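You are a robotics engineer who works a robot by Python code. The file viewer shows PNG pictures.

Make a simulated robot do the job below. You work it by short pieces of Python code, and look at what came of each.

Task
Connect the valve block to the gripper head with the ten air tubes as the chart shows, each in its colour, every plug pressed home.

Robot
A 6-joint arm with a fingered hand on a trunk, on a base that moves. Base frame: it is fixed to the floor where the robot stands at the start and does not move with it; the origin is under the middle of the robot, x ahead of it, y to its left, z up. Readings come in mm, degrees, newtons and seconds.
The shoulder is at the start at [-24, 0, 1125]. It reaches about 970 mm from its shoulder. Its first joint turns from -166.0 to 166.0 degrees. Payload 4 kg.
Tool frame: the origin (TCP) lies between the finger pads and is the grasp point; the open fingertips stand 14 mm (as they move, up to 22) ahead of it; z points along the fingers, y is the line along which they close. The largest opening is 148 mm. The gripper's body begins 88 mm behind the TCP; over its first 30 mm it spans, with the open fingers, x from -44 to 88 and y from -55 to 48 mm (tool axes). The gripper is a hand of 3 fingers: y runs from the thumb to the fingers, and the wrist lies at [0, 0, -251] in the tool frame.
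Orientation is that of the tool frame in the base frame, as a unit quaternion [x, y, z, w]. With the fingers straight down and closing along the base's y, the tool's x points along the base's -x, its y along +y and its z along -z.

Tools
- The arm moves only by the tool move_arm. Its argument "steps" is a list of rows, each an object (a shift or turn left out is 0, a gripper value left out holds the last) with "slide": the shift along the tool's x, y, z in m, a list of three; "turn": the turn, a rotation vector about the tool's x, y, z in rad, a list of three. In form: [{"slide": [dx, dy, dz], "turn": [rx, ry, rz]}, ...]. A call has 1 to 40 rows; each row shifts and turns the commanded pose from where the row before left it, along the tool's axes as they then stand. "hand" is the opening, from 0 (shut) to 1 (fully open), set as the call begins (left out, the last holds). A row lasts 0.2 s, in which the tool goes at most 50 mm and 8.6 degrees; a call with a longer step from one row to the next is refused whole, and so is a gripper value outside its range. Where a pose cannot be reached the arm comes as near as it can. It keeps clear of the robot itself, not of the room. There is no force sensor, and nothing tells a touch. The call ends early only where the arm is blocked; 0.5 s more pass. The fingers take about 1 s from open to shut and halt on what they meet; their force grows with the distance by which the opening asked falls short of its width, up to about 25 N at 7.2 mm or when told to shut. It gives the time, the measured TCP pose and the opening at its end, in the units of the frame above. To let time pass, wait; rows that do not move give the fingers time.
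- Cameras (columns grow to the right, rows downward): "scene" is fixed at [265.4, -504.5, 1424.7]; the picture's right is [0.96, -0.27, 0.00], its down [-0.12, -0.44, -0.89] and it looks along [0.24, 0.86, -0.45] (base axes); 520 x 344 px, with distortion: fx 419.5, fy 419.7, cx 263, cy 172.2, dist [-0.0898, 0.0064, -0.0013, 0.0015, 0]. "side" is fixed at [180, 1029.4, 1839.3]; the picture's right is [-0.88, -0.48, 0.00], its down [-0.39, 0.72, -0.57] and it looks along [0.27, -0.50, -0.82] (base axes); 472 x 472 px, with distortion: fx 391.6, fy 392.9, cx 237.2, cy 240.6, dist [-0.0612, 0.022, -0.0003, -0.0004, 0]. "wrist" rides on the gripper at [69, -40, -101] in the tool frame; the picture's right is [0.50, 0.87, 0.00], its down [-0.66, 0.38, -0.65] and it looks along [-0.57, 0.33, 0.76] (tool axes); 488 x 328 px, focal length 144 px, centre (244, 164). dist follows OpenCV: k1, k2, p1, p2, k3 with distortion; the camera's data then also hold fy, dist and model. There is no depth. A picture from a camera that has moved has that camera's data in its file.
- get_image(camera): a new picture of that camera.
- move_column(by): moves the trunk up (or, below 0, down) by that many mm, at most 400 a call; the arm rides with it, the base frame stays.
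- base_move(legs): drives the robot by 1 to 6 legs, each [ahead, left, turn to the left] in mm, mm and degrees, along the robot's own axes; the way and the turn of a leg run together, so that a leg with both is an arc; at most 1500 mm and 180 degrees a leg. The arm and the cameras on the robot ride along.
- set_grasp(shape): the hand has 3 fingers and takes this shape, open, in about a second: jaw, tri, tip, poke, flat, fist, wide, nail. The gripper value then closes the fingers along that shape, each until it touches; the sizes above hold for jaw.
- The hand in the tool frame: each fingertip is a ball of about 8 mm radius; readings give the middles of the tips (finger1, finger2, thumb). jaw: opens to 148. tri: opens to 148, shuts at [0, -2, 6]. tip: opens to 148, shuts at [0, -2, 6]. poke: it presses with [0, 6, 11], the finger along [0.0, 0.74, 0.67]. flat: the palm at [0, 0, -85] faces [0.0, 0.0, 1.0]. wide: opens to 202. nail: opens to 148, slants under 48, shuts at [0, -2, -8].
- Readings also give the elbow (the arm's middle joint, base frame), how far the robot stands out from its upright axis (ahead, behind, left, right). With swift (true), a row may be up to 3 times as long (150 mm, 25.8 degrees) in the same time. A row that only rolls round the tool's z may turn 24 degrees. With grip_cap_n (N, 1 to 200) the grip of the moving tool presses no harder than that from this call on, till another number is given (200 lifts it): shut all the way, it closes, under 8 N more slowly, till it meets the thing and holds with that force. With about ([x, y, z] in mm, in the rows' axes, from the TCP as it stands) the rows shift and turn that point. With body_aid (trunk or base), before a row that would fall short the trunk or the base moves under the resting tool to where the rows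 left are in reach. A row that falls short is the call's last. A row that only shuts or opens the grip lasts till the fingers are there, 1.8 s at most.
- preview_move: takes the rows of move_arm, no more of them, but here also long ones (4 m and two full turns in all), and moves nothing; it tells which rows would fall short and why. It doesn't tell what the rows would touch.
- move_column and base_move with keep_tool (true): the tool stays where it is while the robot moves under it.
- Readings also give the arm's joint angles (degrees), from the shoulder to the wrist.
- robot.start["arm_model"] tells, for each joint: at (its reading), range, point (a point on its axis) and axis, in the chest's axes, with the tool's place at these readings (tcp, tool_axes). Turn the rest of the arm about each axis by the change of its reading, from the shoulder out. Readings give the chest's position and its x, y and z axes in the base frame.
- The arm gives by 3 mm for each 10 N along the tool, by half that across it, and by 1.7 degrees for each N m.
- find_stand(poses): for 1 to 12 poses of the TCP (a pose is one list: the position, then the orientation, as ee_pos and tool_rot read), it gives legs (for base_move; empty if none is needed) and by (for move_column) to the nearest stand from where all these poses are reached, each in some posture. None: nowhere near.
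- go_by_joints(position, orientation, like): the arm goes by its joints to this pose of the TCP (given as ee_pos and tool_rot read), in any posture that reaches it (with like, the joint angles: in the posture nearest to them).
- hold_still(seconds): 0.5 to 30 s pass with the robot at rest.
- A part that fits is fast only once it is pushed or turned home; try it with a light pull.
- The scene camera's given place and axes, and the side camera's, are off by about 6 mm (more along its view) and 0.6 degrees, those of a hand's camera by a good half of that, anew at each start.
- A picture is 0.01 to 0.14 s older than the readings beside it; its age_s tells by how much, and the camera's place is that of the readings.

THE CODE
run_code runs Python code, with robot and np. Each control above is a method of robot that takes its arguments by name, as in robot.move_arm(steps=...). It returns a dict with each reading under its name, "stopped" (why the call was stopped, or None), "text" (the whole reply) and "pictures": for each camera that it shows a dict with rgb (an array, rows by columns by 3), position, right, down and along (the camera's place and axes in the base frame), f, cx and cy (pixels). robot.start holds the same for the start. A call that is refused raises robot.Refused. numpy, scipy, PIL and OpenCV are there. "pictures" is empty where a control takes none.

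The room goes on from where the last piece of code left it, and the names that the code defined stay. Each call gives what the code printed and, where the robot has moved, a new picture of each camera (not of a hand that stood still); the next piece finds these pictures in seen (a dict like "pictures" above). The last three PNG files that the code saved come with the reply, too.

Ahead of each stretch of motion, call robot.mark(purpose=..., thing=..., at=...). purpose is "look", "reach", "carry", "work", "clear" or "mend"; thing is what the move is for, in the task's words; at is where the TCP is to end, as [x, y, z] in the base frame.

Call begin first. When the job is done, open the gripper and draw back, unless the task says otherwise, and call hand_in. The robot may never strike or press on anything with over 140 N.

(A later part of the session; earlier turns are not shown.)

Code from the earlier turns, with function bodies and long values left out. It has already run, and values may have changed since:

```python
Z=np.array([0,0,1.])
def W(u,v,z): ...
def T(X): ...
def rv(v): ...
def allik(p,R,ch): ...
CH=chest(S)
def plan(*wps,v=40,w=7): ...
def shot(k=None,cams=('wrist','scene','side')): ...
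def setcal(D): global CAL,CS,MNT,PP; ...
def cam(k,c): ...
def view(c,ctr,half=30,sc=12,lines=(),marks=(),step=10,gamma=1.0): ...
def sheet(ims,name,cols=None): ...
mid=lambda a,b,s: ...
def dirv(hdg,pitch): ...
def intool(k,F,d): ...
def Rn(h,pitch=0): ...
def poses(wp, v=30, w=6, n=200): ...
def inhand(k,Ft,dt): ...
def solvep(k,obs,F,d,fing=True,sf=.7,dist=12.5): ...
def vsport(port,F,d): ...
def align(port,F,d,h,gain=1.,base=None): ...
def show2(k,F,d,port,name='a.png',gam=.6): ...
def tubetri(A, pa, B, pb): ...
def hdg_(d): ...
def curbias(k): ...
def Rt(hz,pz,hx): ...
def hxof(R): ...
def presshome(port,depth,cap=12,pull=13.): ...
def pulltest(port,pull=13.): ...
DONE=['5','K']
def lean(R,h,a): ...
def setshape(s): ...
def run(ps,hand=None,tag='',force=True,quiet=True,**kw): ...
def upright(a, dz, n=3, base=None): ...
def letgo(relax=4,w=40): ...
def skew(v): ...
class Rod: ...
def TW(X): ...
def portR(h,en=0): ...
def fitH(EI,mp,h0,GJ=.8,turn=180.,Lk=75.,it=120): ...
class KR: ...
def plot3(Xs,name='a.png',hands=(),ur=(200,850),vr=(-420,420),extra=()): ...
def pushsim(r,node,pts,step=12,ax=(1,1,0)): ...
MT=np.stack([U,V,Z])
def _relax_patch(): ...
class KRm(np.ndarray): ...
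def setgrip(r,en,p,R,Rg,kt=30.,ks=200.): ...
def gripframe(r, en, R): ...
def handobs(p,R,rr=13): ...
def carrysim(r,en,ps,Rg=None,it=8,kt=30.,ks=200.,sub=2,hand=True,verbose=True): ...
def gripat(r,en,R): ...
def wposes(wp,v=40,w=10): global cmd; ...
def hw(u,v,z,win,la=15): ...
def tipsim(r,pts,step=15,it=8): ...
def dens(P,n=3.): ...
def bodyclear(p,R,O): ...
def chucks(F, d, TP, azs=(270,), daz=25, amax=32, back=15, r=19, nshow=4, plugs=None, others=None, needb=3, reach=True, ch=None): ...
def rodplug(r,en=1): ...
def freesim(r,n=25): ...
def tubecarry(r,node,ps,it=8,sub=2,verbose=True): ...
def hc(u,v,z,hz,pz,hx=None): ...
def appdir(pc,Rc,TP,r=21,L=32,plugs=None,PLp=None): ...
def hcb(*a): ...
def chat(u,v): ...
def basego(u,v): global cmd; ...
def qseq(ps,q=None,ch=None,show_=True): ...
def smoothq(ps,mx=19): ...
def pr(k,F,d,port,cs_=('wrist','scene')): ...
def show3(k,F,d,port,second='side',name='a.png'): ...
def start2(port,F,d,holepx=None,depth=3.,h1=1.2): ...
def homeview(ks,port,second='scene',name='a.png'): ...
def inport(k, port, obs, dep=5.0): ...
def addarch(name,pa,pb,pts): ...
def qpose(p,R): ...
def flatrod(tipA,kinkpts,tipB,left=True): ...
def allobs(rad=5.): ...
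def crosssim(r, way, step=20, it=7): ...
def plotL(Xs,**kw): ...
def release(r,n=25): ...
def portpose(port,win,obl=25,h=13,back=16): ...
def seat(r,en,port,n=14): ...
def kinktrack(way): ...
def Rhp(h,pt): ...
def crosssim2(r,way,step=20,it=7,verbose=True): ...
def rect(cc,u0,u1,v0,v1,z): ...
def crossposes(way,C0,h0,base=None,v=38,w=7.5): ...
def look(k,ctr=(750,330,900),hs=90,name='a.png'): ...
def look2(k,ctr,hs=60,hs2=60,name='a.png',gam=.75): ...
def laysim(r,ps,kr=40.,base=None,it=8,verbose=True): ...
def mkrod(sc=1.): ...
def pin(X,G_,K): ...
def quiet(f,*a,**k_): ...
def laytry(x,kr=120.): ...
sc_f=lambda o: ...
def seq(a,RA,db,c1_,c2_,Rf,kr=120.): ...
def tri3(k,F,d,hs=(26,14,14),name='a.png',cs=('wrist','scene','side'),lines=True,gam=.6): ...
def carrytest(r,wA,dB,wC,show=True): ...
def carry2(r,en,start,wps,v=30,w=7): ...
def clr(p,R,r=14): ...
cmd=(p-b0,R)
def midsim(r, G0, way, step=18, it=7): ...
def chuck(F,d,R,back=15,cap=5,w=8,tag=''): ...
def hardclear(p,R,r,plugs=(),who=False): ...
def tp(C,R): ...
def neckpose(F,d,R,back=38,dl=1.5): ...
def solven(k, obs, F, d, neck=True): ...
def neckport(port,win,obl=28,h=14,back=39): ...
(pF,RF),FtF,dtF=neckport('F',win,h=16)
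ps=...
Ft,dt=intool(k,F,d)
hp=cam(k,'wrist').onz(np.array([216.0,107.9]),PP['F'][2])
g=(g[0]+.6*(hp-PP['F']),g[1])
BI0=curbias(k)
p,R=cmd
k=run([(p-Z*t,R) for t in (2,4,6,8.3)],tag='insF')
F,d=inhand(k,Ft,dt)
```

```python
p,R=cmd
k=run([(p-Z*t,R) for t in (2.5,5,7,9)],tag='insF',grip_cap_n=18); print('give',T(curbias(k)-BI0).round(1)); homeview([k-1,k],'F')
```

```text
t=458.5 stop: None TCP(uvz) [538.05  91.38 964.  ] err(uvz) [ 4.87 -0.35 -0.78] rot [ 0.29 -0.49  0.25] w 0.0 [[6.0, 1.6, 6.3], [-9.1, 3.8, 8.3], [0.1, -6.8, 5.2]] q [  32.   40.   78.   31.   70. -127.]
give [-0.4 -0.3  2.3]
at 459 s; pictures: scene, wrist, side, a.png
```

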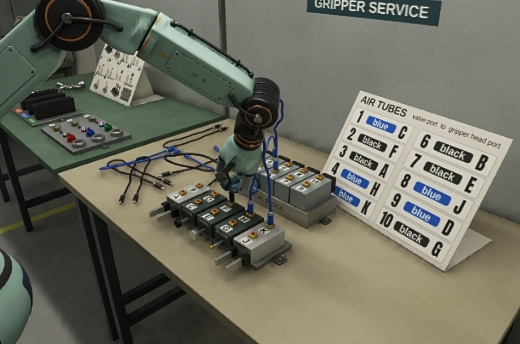

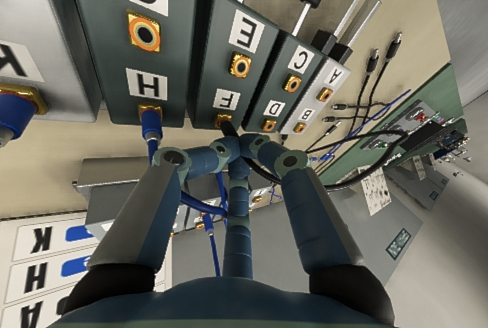

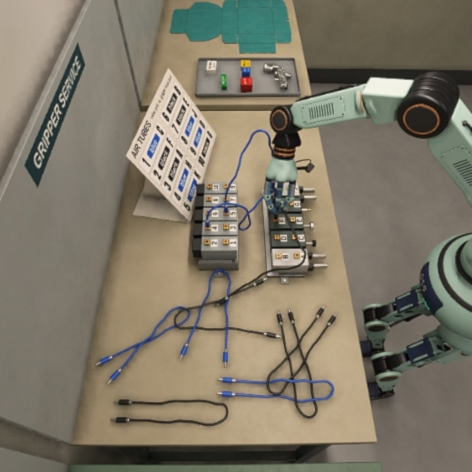

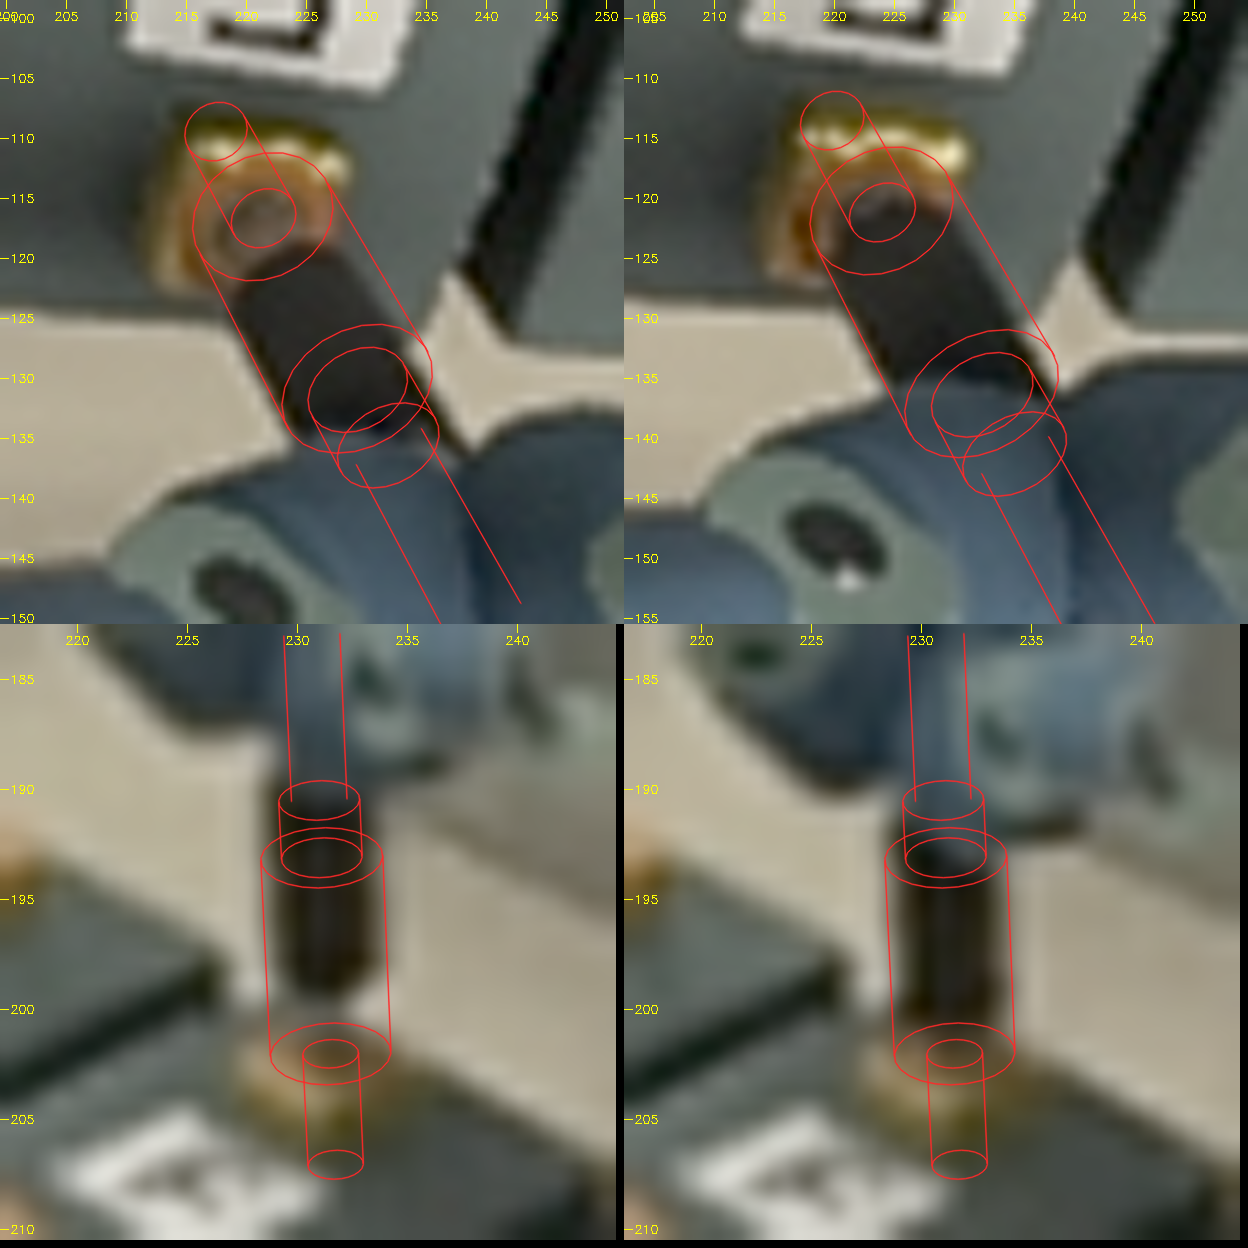

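```python
k1=presshome('F',10.5,cap=18); homeview([k,k1],'F')
```

```text
t=459.9 stop: None TCP(uvz) [537.02  93.22 957.7 ] err(uvz) [3.84 1.49 3.42] rot [-0.04 -0.35  0.13] w 0.0 [[6.0, 1.6, 6.3], [-9.6, 4.4, 7.6], [0.4, -5.4, 4.4]] q [  31.   41.   79.   31.   69. -127.]
press give [-1.5  0.2  6.1]
at 460 s; pictures: scene, wrist, side, a.png
```

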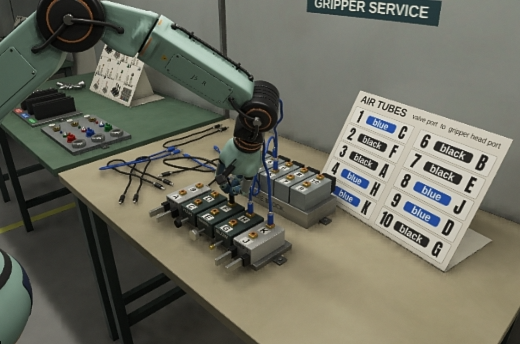

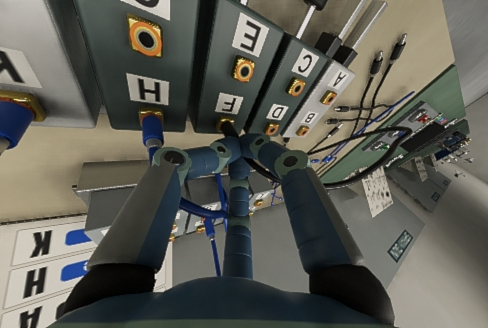

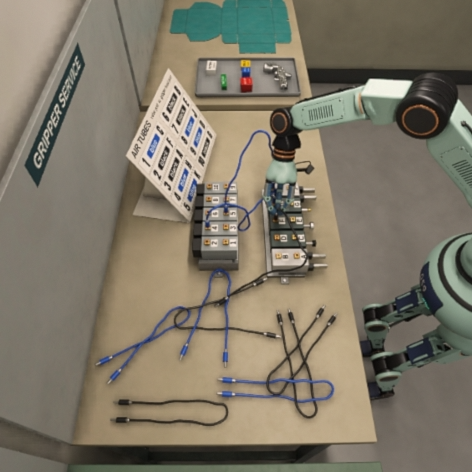

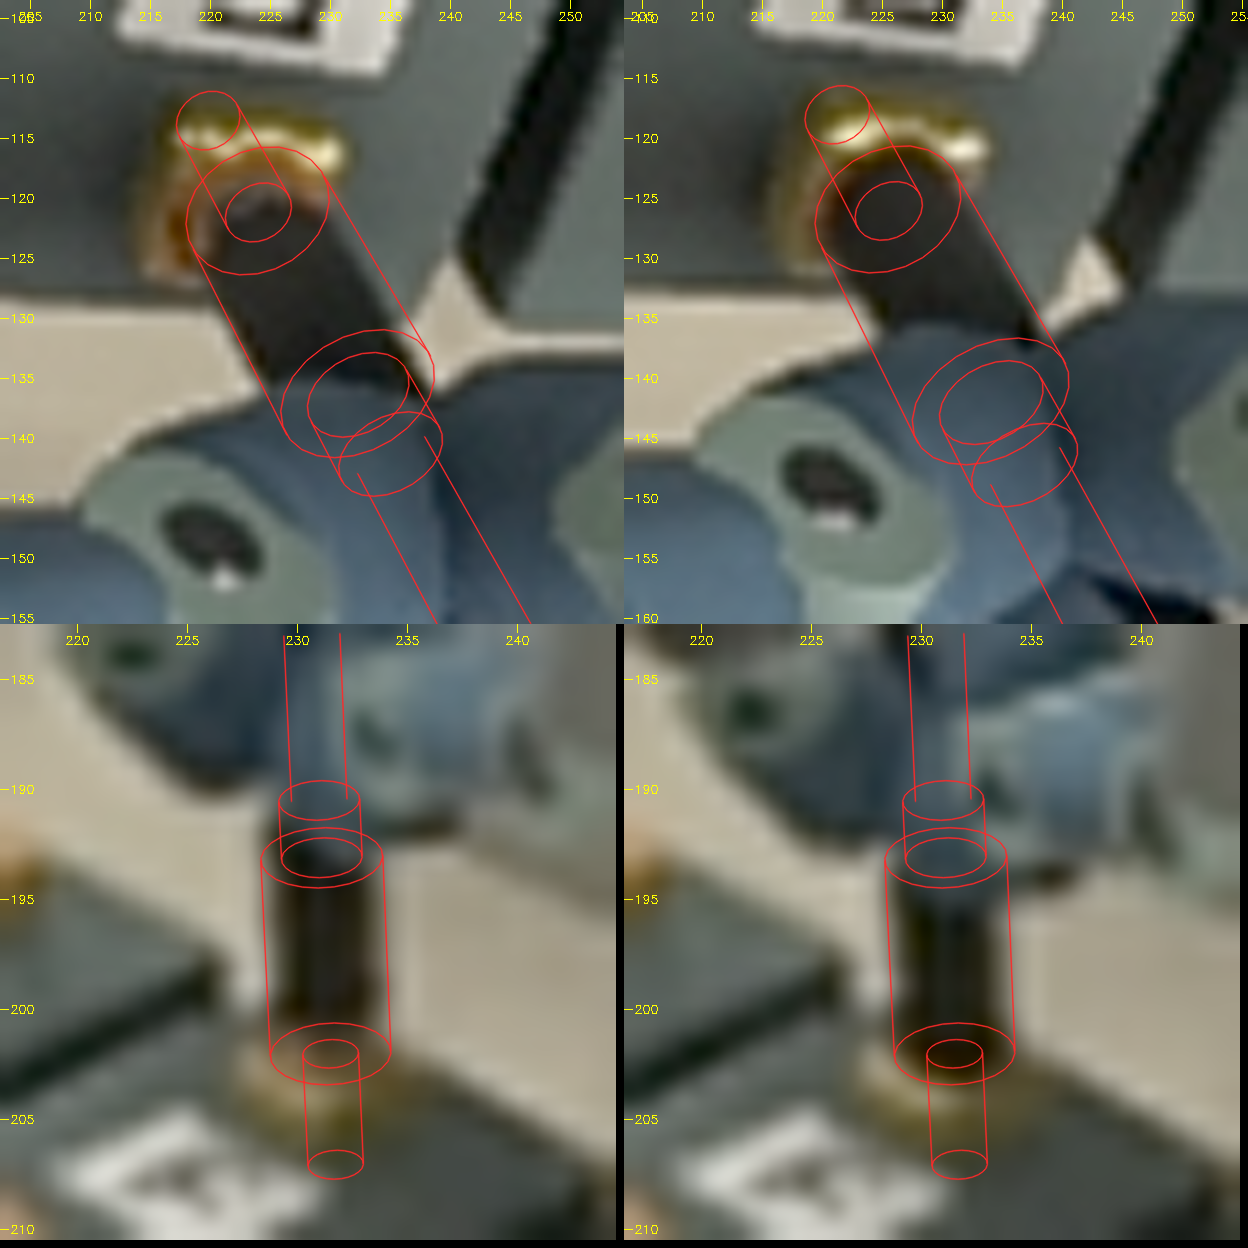

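```python
k2=pulltest('F',11.5); homeview([k1,k2],'F')
```

```text
t=460.9 stop: None TCP(uvz) [536.45  92.62 962.7 ] err(uvz) [ 3.28  0.89 -3.08] rot [-0.08 -0.12  0.3 ] w 0.0 [[5.8, 0.8, 7.6], [-8.8, 4.4, 7.7], [0.4, -6.6, 5.3]] q [  31.   40.   79.   31.   69. -126.]
pull give [-1.  -0.3 -0.8]
at 461 s; pictures: scene, wrist, side, a.png
```

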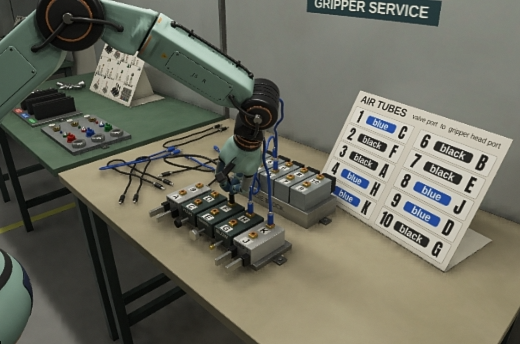

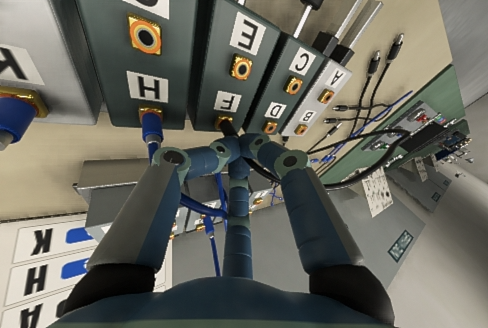

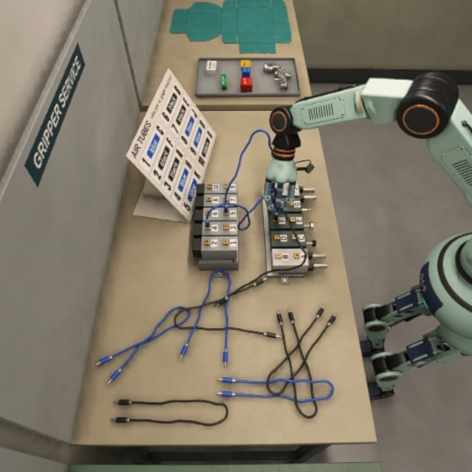

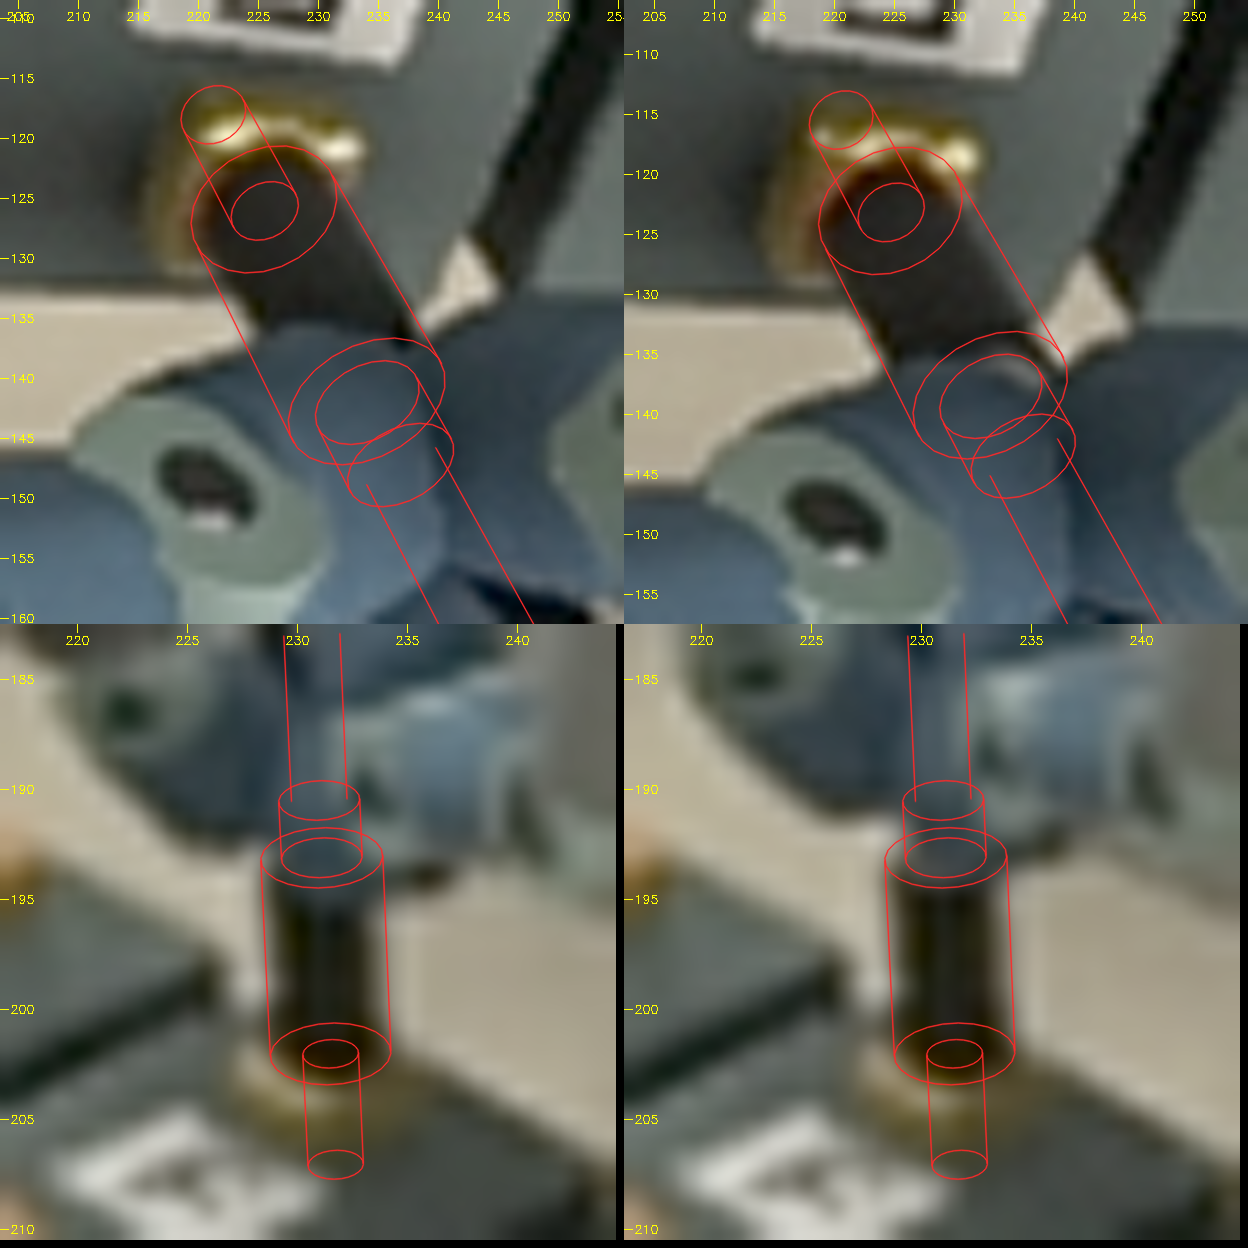

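```python
p,R=cmd; k3=run([(p+Z*t,R) for t in (2.5,4.5)],tag='pullF'); print('pull give',T(curbias(k3)-BI0).round(1)); homeview([k1,k3],'F')
```

```text
t=461.6 stop: None TCP(uvz) [536.11  92.81 964.2 ] err(uvz) [ 2.93  1.09 -6.08] rot [-0.08 -0.12  0.3 ] w 0.0 [[5.8, 0.8, 7.6], [-8.8, 4.4, 7.7], [0.4, -6.6, 5.3]] q [  31.   40.   79.   31.   69. -126.]
pull give [-1.4 -0.4 -3.6]
at 462 s; pictures: scene, wrist, side, a.png
```

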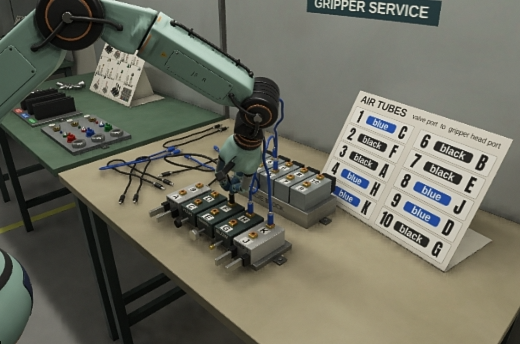

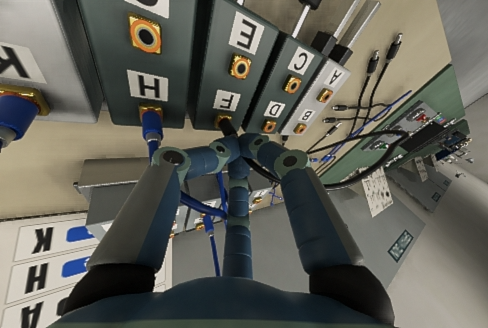

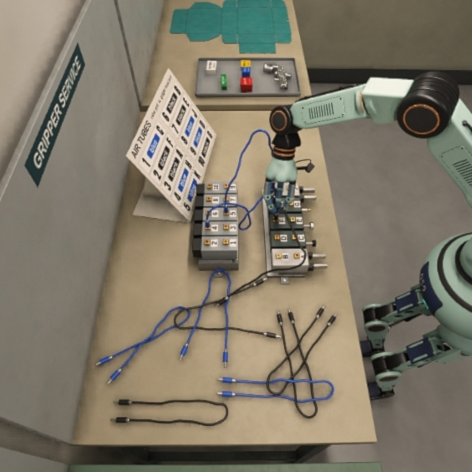

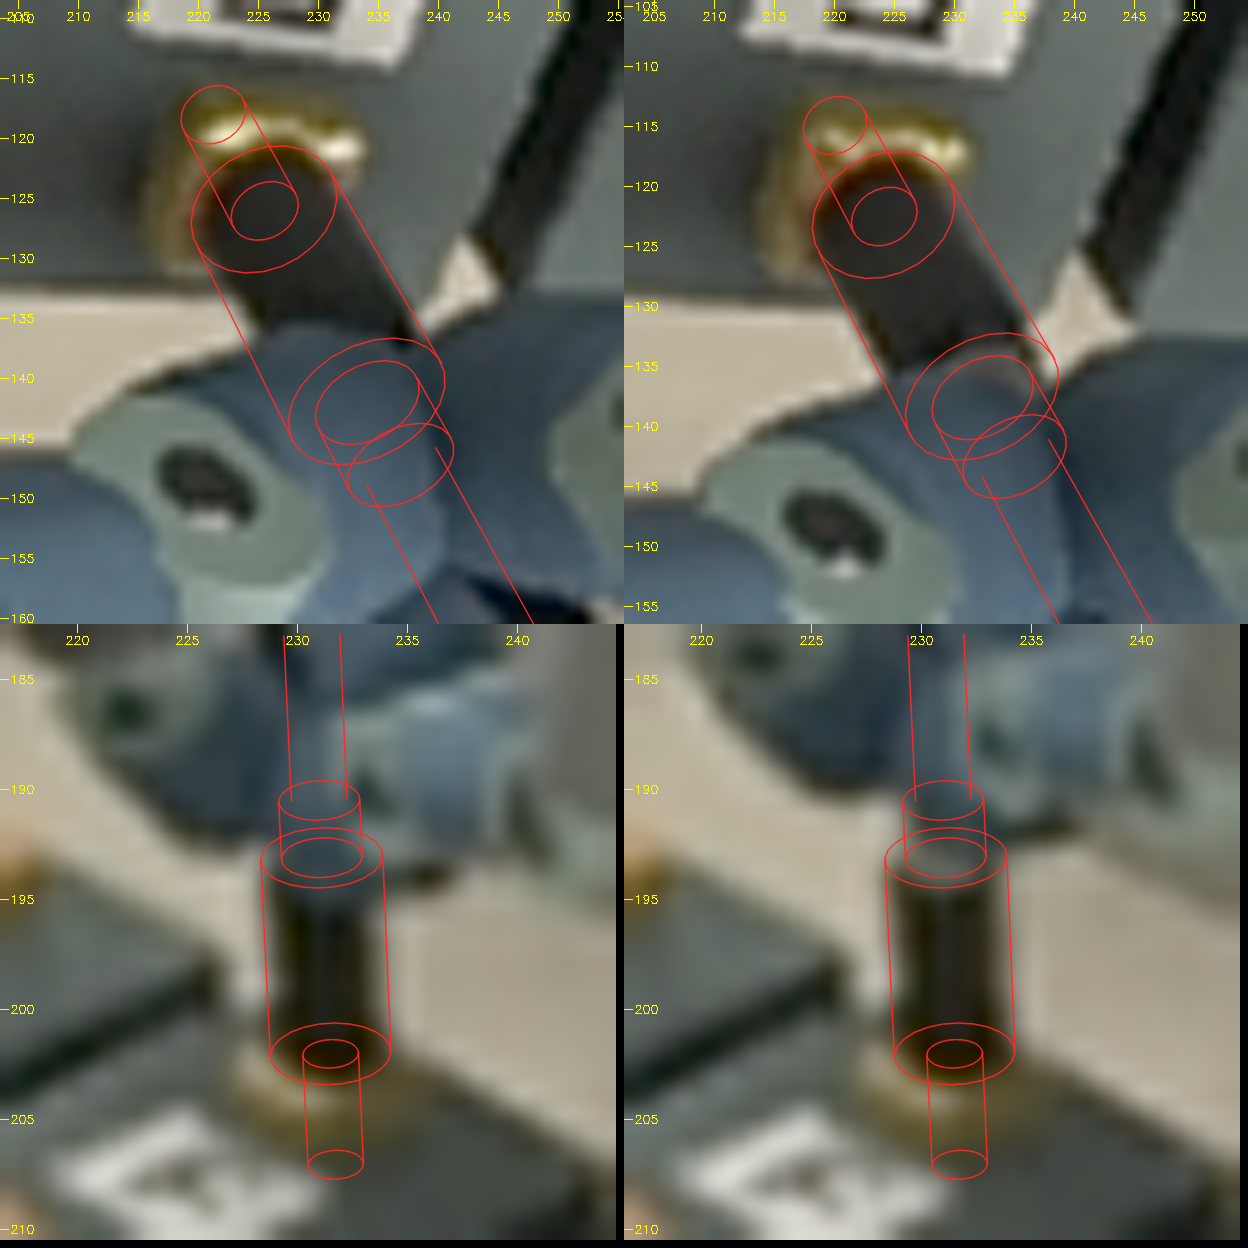

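```python
DONE.append('F'); p,R=cmd
robot.mark(purpose='clear',thing='plug in port F',at=[float(x) for x in W(530,300,1130)])
k=letgo(4,30); p,R=cmd; BI=curbias(k)
ps=poses([(p+W(-4,-8,45),lean(R,0) if False else mid(R,Rn(168),.25)),(W(522,150,1110),Rt(80,-80,150)),(W(525,310,1130),Rn(110))],v=36,w=8); qseq(ps)
print([min(min(x) for x in clr(p+BI,R,23)[0].values()) for p,R in ps])
```

```text
t=462.0 stop: None TCP(uvz) [536.62  92.3  962.4 ] err(uvz) [ 3.44  0.57 -3.88] rot [-0.08 -0.12  0.3 ] w 0.0 [[5.8, 0.8, 7.6], [-8.8, 4.4, 7.7], [0.4, -6.6, 5.3]] q [  31.   40.   79.   31.   69. -126.]
t=463.2 stop: None TCP(uvz) [536.57  92.21 962.5 ] err(uvz) [ 3.39  0.49 -3.78] rot [-0.08 -0.12  0.3 ] w 30.7 [[19.6, 12.7, 6.2], [-20.5, 12.0, 6.1], [-0.4, -23.0, 5.6]] q [  31.   40.   79.   31.   69. -126.]
j3 [80, 80, 81, 82, 83, 84, 85, 86, 86, 86, 86, 86]
j4 [28, 23, 20, 17, 15, 12, 9, 6, 4, 1, 0, 0]
j5 [69, 70, 71, 72, 72, 72, 71, 71, 71, 71, 71, 71]
j6 [-124, -119, -112, -103, -91, -79, -66, -54, -41, -28, -20, -17]
[-11, -5, 9, 32, 62, 92, 122, 148, 171, 194, 208, 213]
at 463 s; pictures: scene, wrist, side
```

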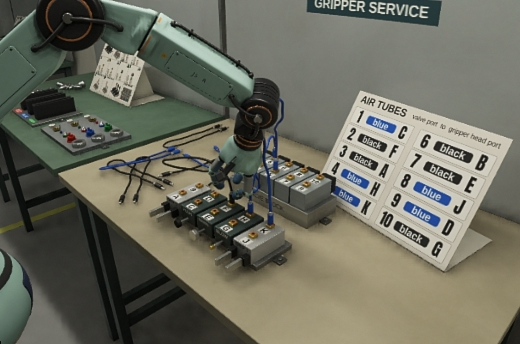

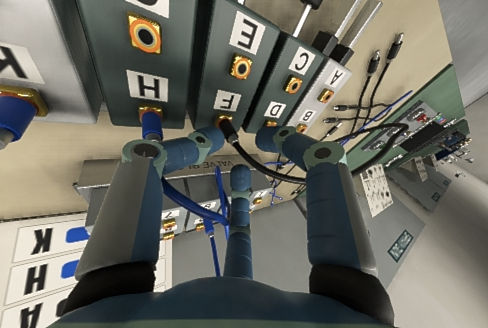

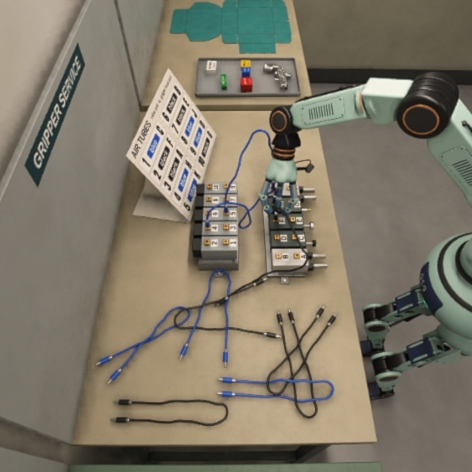

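```python
ps=poses([(p+W(-4,-8,45),mid(R,Rn(168),.25)),(W(520,150,1110),Rt(80,-80,140)),(W(520,365,1125),Rn(70))],v=36,w=8.3)
k=run(ps,tag='awayF')
robot.mark(purpose='reach',thing='other plug of the black tube, for port 2',at=[float(x) for x in W(700,360,890)])
k=basego(166,235); look2(k,(620,290,930),70,64)
```

```text
t=466.8 stop: None TCP(uvz) [ 524.06  365.6  1121.  ] err(uvz) [ 4.06  0.6  -4.  ] rot [-0.04  0.11  0.03] w 30.7 [[19.6, 12.7, 6.2], [-20.5, 12.0, 6.1], [-0.4, -23.0, 5.6]] q [-9. 17. 85. -1. 70. 30.]
t=468.5 stop: None TCP(uvz) [ 662.37  306.57 1122.  ] err(uvz) [142.37 -58.43  -3.  ] rot [-0.04  0.11  0.03] w 30.7 [[19.6, 12.7, 6.2], [-20.5, 12.0, 6.1], [-0.4, -23.0, 5.6]] q [-9. 17. 85. -1. 71. 29.]
base [165.56 232.29] 28.6 [552.0, 277.0, 363.0, 260.0] [-16.6, 257.1, 1128.6]
at 469 s; pictures: scene, wrist, side, a.png
```

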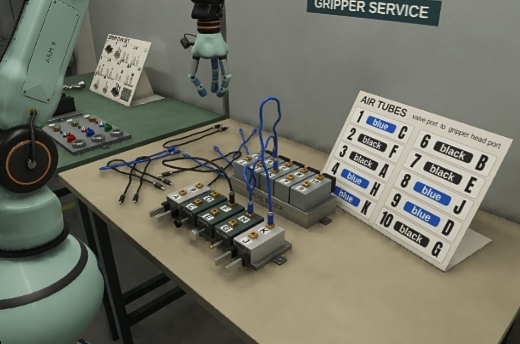

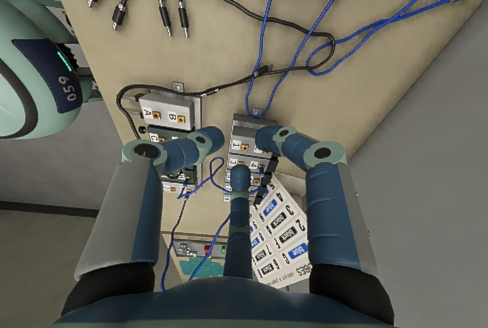

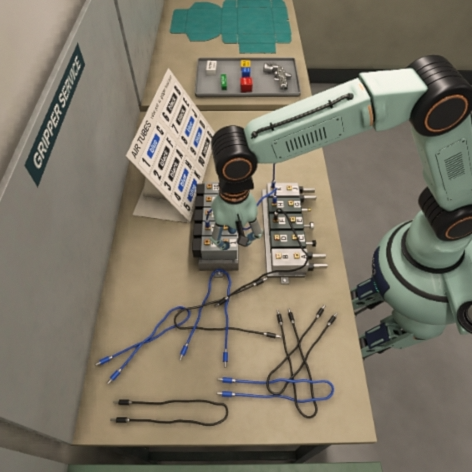

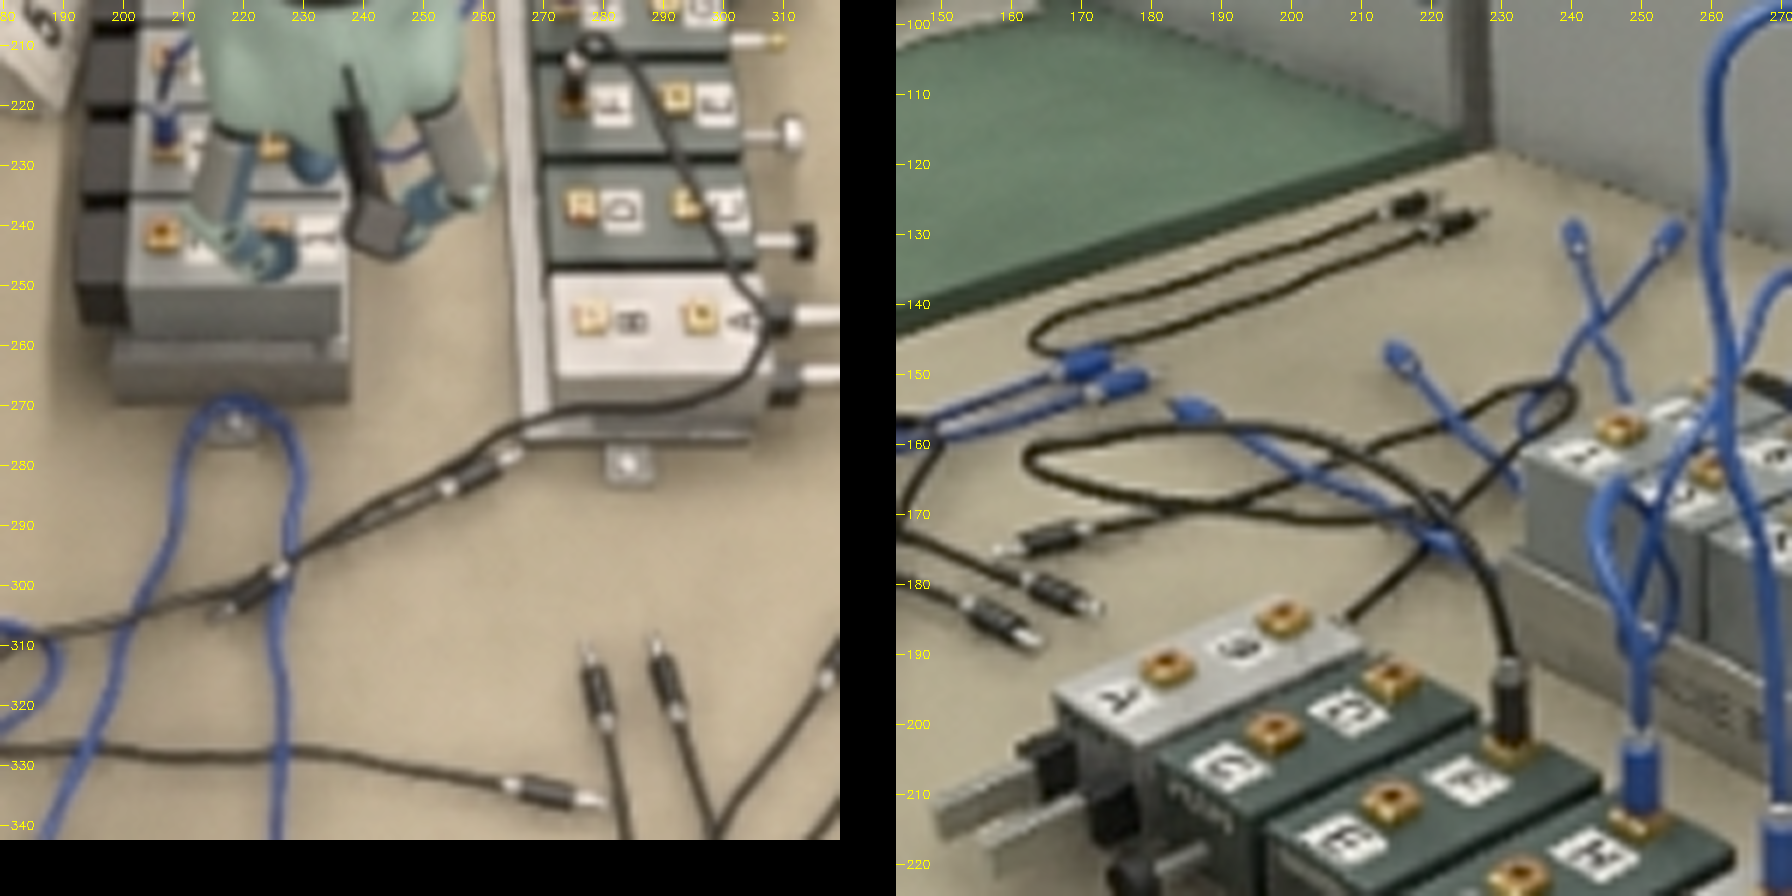

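```python
k=shot(); cw=cam(k,'wrist'); s_=cam(k,'side'); sc_=cam(k,'scene')
sheet([view(cw,(255,75),32,15,gamma=.6,step=5),view(s_,(226,297),16,30,gamma=.7,step=5),view(cw,(180,105),80,6,gamma=.6),view(sc_,(218,170),16,30,gamma=.6,step=5)],'a.png',2)
```

```text
at 469 s; pictures: a.png
```

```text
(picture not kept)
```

```python
F,d=solvep(k,[('wrist','tip',(272,65.3)),('wrist','front',(267,67.8)),('wrist','fer',(255.7,73.5)),('side','tip',(214.3,305.6),.5),('side','front',(218.3,303.5),.5),('side','fer',(226,297.7),.4),('scene','fer',(218.3,170),1.)],W(705,345,862),dirv(35,-20),fing=False)
print(T(F),hdg_(d),np.degrees(np.arcsin(d[2])),T(F-39*d))
wp_=[(252,75.5),(240,81),(222,86),(200,92.5),(180,92),(160,87),(140,85),(124,90),(118,100),(122,110),(130,121),(138,138)]
scp=[(216,170.3),(210,171),(200,170.8),(185,168.5),(172,166),(163,163),(163,161),(172,159),(190,157.3),(205,159.5),(218,166),(227,177),(231,190)]
P1=tubetri(cw,wp_,sc_,scp)
```

```text
res [ 0.7  0.4 -0.5  0.7 -0.4  0.  -0.2  1.8 -0.2  0.   0.3 -0.3 -0.6 -0.9]
[706.97 343.51 855.35] 28.6356934121219 -24.839471064462543 [675.9  326.54 871.74]
(252, 75.5) [677. 329. 885.] 0.1
(240, 81) [655. 314. 878.] 0.1
(222, 86) [621. 302. 894.] 0.1
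(200, 92.5) [581. 288. 915.] 0.1
(180, 92) [559. 296. 958.] 0.1
(160, 87) [521. 293. 944.] 0.2
(140, 85) [503. 299. 970.] 0.1
(124, 90) [479. 288. 973.] 0.0
(118, 100) [471. 275. 983.] 0.0
(122, 110) [470. 258. 981.] 0.1
(130, 121) [487. 247. 994.] 0.0
(138, 138) [483. 208. 984.] 0.1
at 469 s; pictures: none, as the robot has not moved
```

```python
def fitanch(port,mids,F,d,sc=.97,angs=range(-60,121,30),pin=True):
    P0=T(PP[port]); Pt=np.array([P0-[0,0,14],P0+[0,0,31]]+[list(m) for m in mids]+[T(F-31*d),T(F+14*d)],float); best=None; tipT=T(F+14*d)
    def pinf(X,G_,K): G_[-1]+=.05*(X[-1]-tipT); K[-1]+=.05*np.eye(3)
    for a in angs:
        r=mkrod(sc); r.obs=allobs(); L=r.setcurve(Pt,np.array([np.cos(np.radians(a)),np.sin(np.radians(a)),0.])); n=np.array([np.cos(np.radians(a)),np.sin(np.radians(a)),0.])
        r.ends={0:(P0+[0,0,14],np.stack([n,np.cross(Z,n),Z],1),5000.)}
        for _ in range(14): r.relax(8,extra=pinf if pin else None)
        e=np.linalg.norm(dens(r.X())[None]-Pt[2:-1,None],axis=2).min(1); print(a,e.round().astype(int),round(L))
        if best is None or e.mean()<best[0]: best=(e.mean(),r,a)
    print('best',best[2]); return best[1],Pt
mids=[[530,120,985],[505,175,995],[484,225,990],[470,262,982],[479,288,973],[520,295,952],[581,288,915],[621,302,894],[655,315,880]]
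r11,Pt=fitanch('F',mids,F,d)
```

```text
-60 [10 29 26 19 22 27 26 18 10  4] 561
-30 [11 34 37 38 39 35 28 19 10  4] 561
0 [11 38 49 55 53 42 30 20 10  4] 561
30 [12 43 60 70 63 48 32 21 11  5] 561
60 [13 47 71 83 73 55 34 22 11  5] 561
90 [14 52 83 94 84 64 38 24 13  6] 561
120 [ 15  58  96 109 102  77  46  29  15   8] 561
best -60
at 469 s; pictures: none, as the robot has not moved
```

```python
sdp=[(275.5,212),(276.5,209.5),(279,209),(283,213),(290,228),(297,241),(303,251),(307.5,257),(305,265),(295,270),(275,271),(262,275.5),(245,285),(228,296)]
P2=tubetri(sc_,[(230,185),(226,175),(218,166),(205,159.5),(190,157.3),(175,158.5),(165,160.5)],s_,sdp[:9])
P3=tubetri(sc_,[(166,164.5),(175,166.8),(185,168.5),(200,170.8)],s_,sdp[8:])
```

```text
(230, 185) [539. 100. 958.] 0.0
(226, 175) [542. 117. 976.] 0.0
(218, 166) [532. 132. 998.] 0.1
(205, 159.5) [ 522.  167. 1007.] 0.0
(190, 157.3) [ 508.  208. 1004.] 0.0
(175, 158.5) [490. 247. 994.] 0.1
(165, 160.5) [474. 270. 986.] 0.2
(166, 164.5) [490. 294. 962.] 0.1
(175, 166.8) [515. 293. 947.] 0.1
(185, 168.5) [542. 287. 934.] 0.2
(200, 170.8) [591. 289. 910.] 0.1
at 469 s; pictures: none, as the robot has not moved
```

```python
mids=[[540,117,978],[532,135,998],[522,167,1007],[508,208,1004],[490,247,994],[474,270,986],[476,288,973],[492,294,960],[542,288,934],[591,290,910],[621,302,894],[655,315,880]]
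r11,Pt=fitanch('F',mids,F,d,angs=(-150,-120,-90,-60,-30))
plotL([r11.X(),Pt]); print(r11.k, r11.W[:4], r11.k0[10:19].round(2))
```

```text
-150 [ 15  34  65 107 150 178 194 183 134  90  67  41  23] 572
-120 [  8  14  33  60  93 118 114  94  39  18  37  39  24] 572
-90 [ 7  6 12 15 15 12  3 18 25 22 17 10  4] 572
-60 [ 8  6 11 11  4  8 19 28 29 22 17  9  4] 572
-30 [ 9  7 13 16 19 27 35 39 34 24 17  9  4] 572
best -90
[46.34 46.34 37.07] [0.03 0.05 0.   0.  ] [[0.   0.   0.  ]
 [0.   0.35 0.  ]
 [0.   0.81 0.  ]
 [0.   0.81 0.  ]
 [0.   0.81 0.  ]
 [0.   0.35 0.  ]
 [0.   0.   0.  ]
 [0.   0.   0.  ]
 [0.   0.   0.  ]]
at 469 s; pictures: a.png
```

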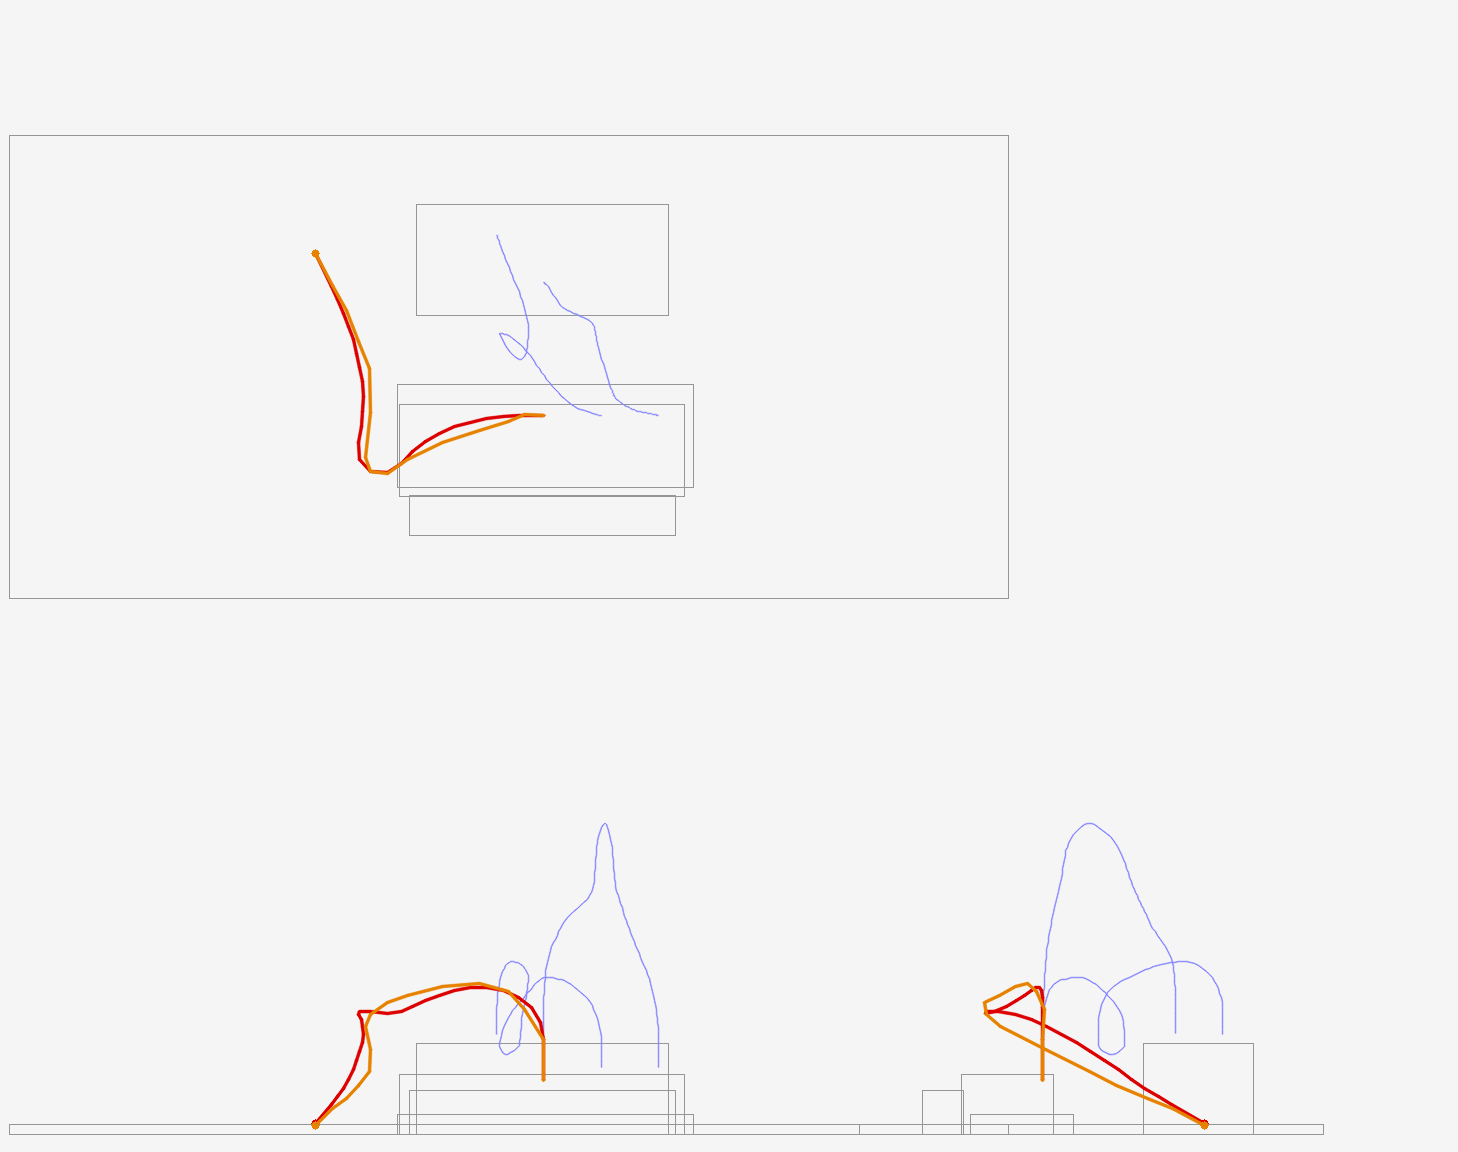

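```python
def Rwin(hz,pz,az=270,dx=0):
    # hand pointing (hz,pz); the tube leaves by the gap that faces backward; az picks the gap (270 between the two fingers, 30 between thumb and finger 2)
    return Rt(hz,pz,hz-90+dx)@rv(Z*np.radians(270-az))
def necksim(r,en,start,ps,kr=150.,it=8,verbose=True):
    r=r.copy(); r.grip(en,kr); Cg,Re,_=r.ends[en]; p0,R0=start; cg=R0.T@(TW(Cg)-p0); Xs=[]; mm=[]
    for (pa,Ra),(pb,Rb) in zip([start]+ps[:-1],ps):
        for t in (.5,1):
            p=pa+(pb-pa)*t; R=mid(Ra,Rb,t); r.ends[en]=(T(p+R@cg),MT@R@R0.T@MT.T@Re,kr); r.relax(it)
        Xs.append(r.X()); mm.append(np.linalg.norm(r.M[en][0]))
    if verbose: print('moment',np.round(mm).astype(int))
    return r,Xs
def portN(port,win,Ft,dt,h=14):
    # hand pose with the held plug upright over the port and its tube's gap facing heading win
    c=np.cross(dt,Z); Q=rv(c/np.linalg.norm(c)*np.arctan2(np.linalg.norm(c),dt[2])); wv=-dt*[1,1,0]; a=np.degrees(np.arctan2(wv[1],wv[0]))
    R=Rn(win+a)@Q; return (PP[port]+Z*(h+14)-R@Ft,R)
def plugpose(C,dd,win,Ft,dt):
    # the same with the plug's front at C pointing along dd
    p,R=portN('A',win,Ft,dt); c=np.cross(-Z,dd); m=np.linalg.norm(c); R=rv(c/max(m,1e-9)*np.arctan2(m,-dd[2]))@R; return (C-R@Ft,R)
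Rg=Rwin(29,-60,30); dt=Rg.T@d; print(np.degrees(np.arccos(dt[2])),np.degrees(np.arctan2(dt[1],dt[0]))%360,hxof(Rg))
g0=neckpose(F,d,Rg,back=40); Ft=Rg.T@(F-g0[0]); print(allik(*g0,CH)[:1],hardclear(*g0,16.5,DONE,True))
outs=[]
for win in (150,180,210,240,270):
    gp=portN('2',win,Ft,dt); 
    ps=wposes([g0,plugpose(W(712,325,915),dirv(25,-35),205,Ft,dt),plugpose(W(732,255,990),dirv(15,-60),(205+win)/2,Ft,dt),gp],v=30,w=8)[1:]
    r12,Xs=necksim(r11,1,g0,ps); r13=quiet(seat,r12,1,'2'); X=r13.X()
    print(win,[q.round().astype(int).tolist() for q in allik(*gp,CH) if abs(q[3])<100],clr(*gp,9),clr(gp[0]-Z*28,gp[1],9),'kink',X[14].round(),'top',X[:,2].max().round())
    outs.append(plotL([Xs[-1],X],hands=[gp],name=None)[150:,300:680])
sheet(outs,'a.png',5)
```

```text
35.161441497160425 30.574088296973386 59.00000000000004
[array([ -4.66,  29.6 , 120.26, 113.6 ,  12.55, -76.11])] (10.0, 'table', 'f1.0')
moment [ 1  1  2  4  5  7  8  9 10 10 11 12 12 12]
150 [] ({'5K': (74, 109), '4H': (30, 74)}, np.float64(43.2)) ({'5K': (66, 97), '4H': (13, 54)}, np.float64(25.5)) kink [ 590.  195. 1153.] top 1156.0
moment [ 1  1  2  4  5  7  8  9 10 11 12 12 12]
180 [] ({'5K': (86, 134), '4H': (32, 90)}, np.float64(45.8)) ({'5K': (79, 124), '4H': (19, 72)}, np.float64(25.5)) kink [ 586.  204. 1149.] top 1152.0
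moment [ 1  1  2  4  6  7  9 10 11 11 12 12]
210 [] ({'5K': (100, 151), '4H': (37, 103)}, np.float64(45.6)) ({'5K': (96, 142), '4H': (29, 86)}, np.float64(25.5)) kink [ 582.  211. 1144.] top 1146.0
moment [ 1  1  2  4  6  7  8  9 10 11 12 12 12]
240 [[-9, 50, 49, -28, 96, 11]] ({'5K': (104, 158), '4H': (40, 110)}, np.float64(47.3)) ({'5K': (102, 148), '4H': (35, 95)}, np.float64(25.5)) kink [ 578.  219. 1138.] top 1139.0
moment [ 1  1  2  4  5  6  7  8  9 10 10 11 11 12 12 12]
270 [[-12, 37, 75, -38, 73, -3]] ({'5K': (101, 153), '4H': (42, 109)}, np.float64(50.2)) ({'5K': (98, 144), '4H': (38, 95)}, np.float64(25.5)) kink [ 573.  227. 1131.] top 1131.0
at 469 s; pictures: a.png
```

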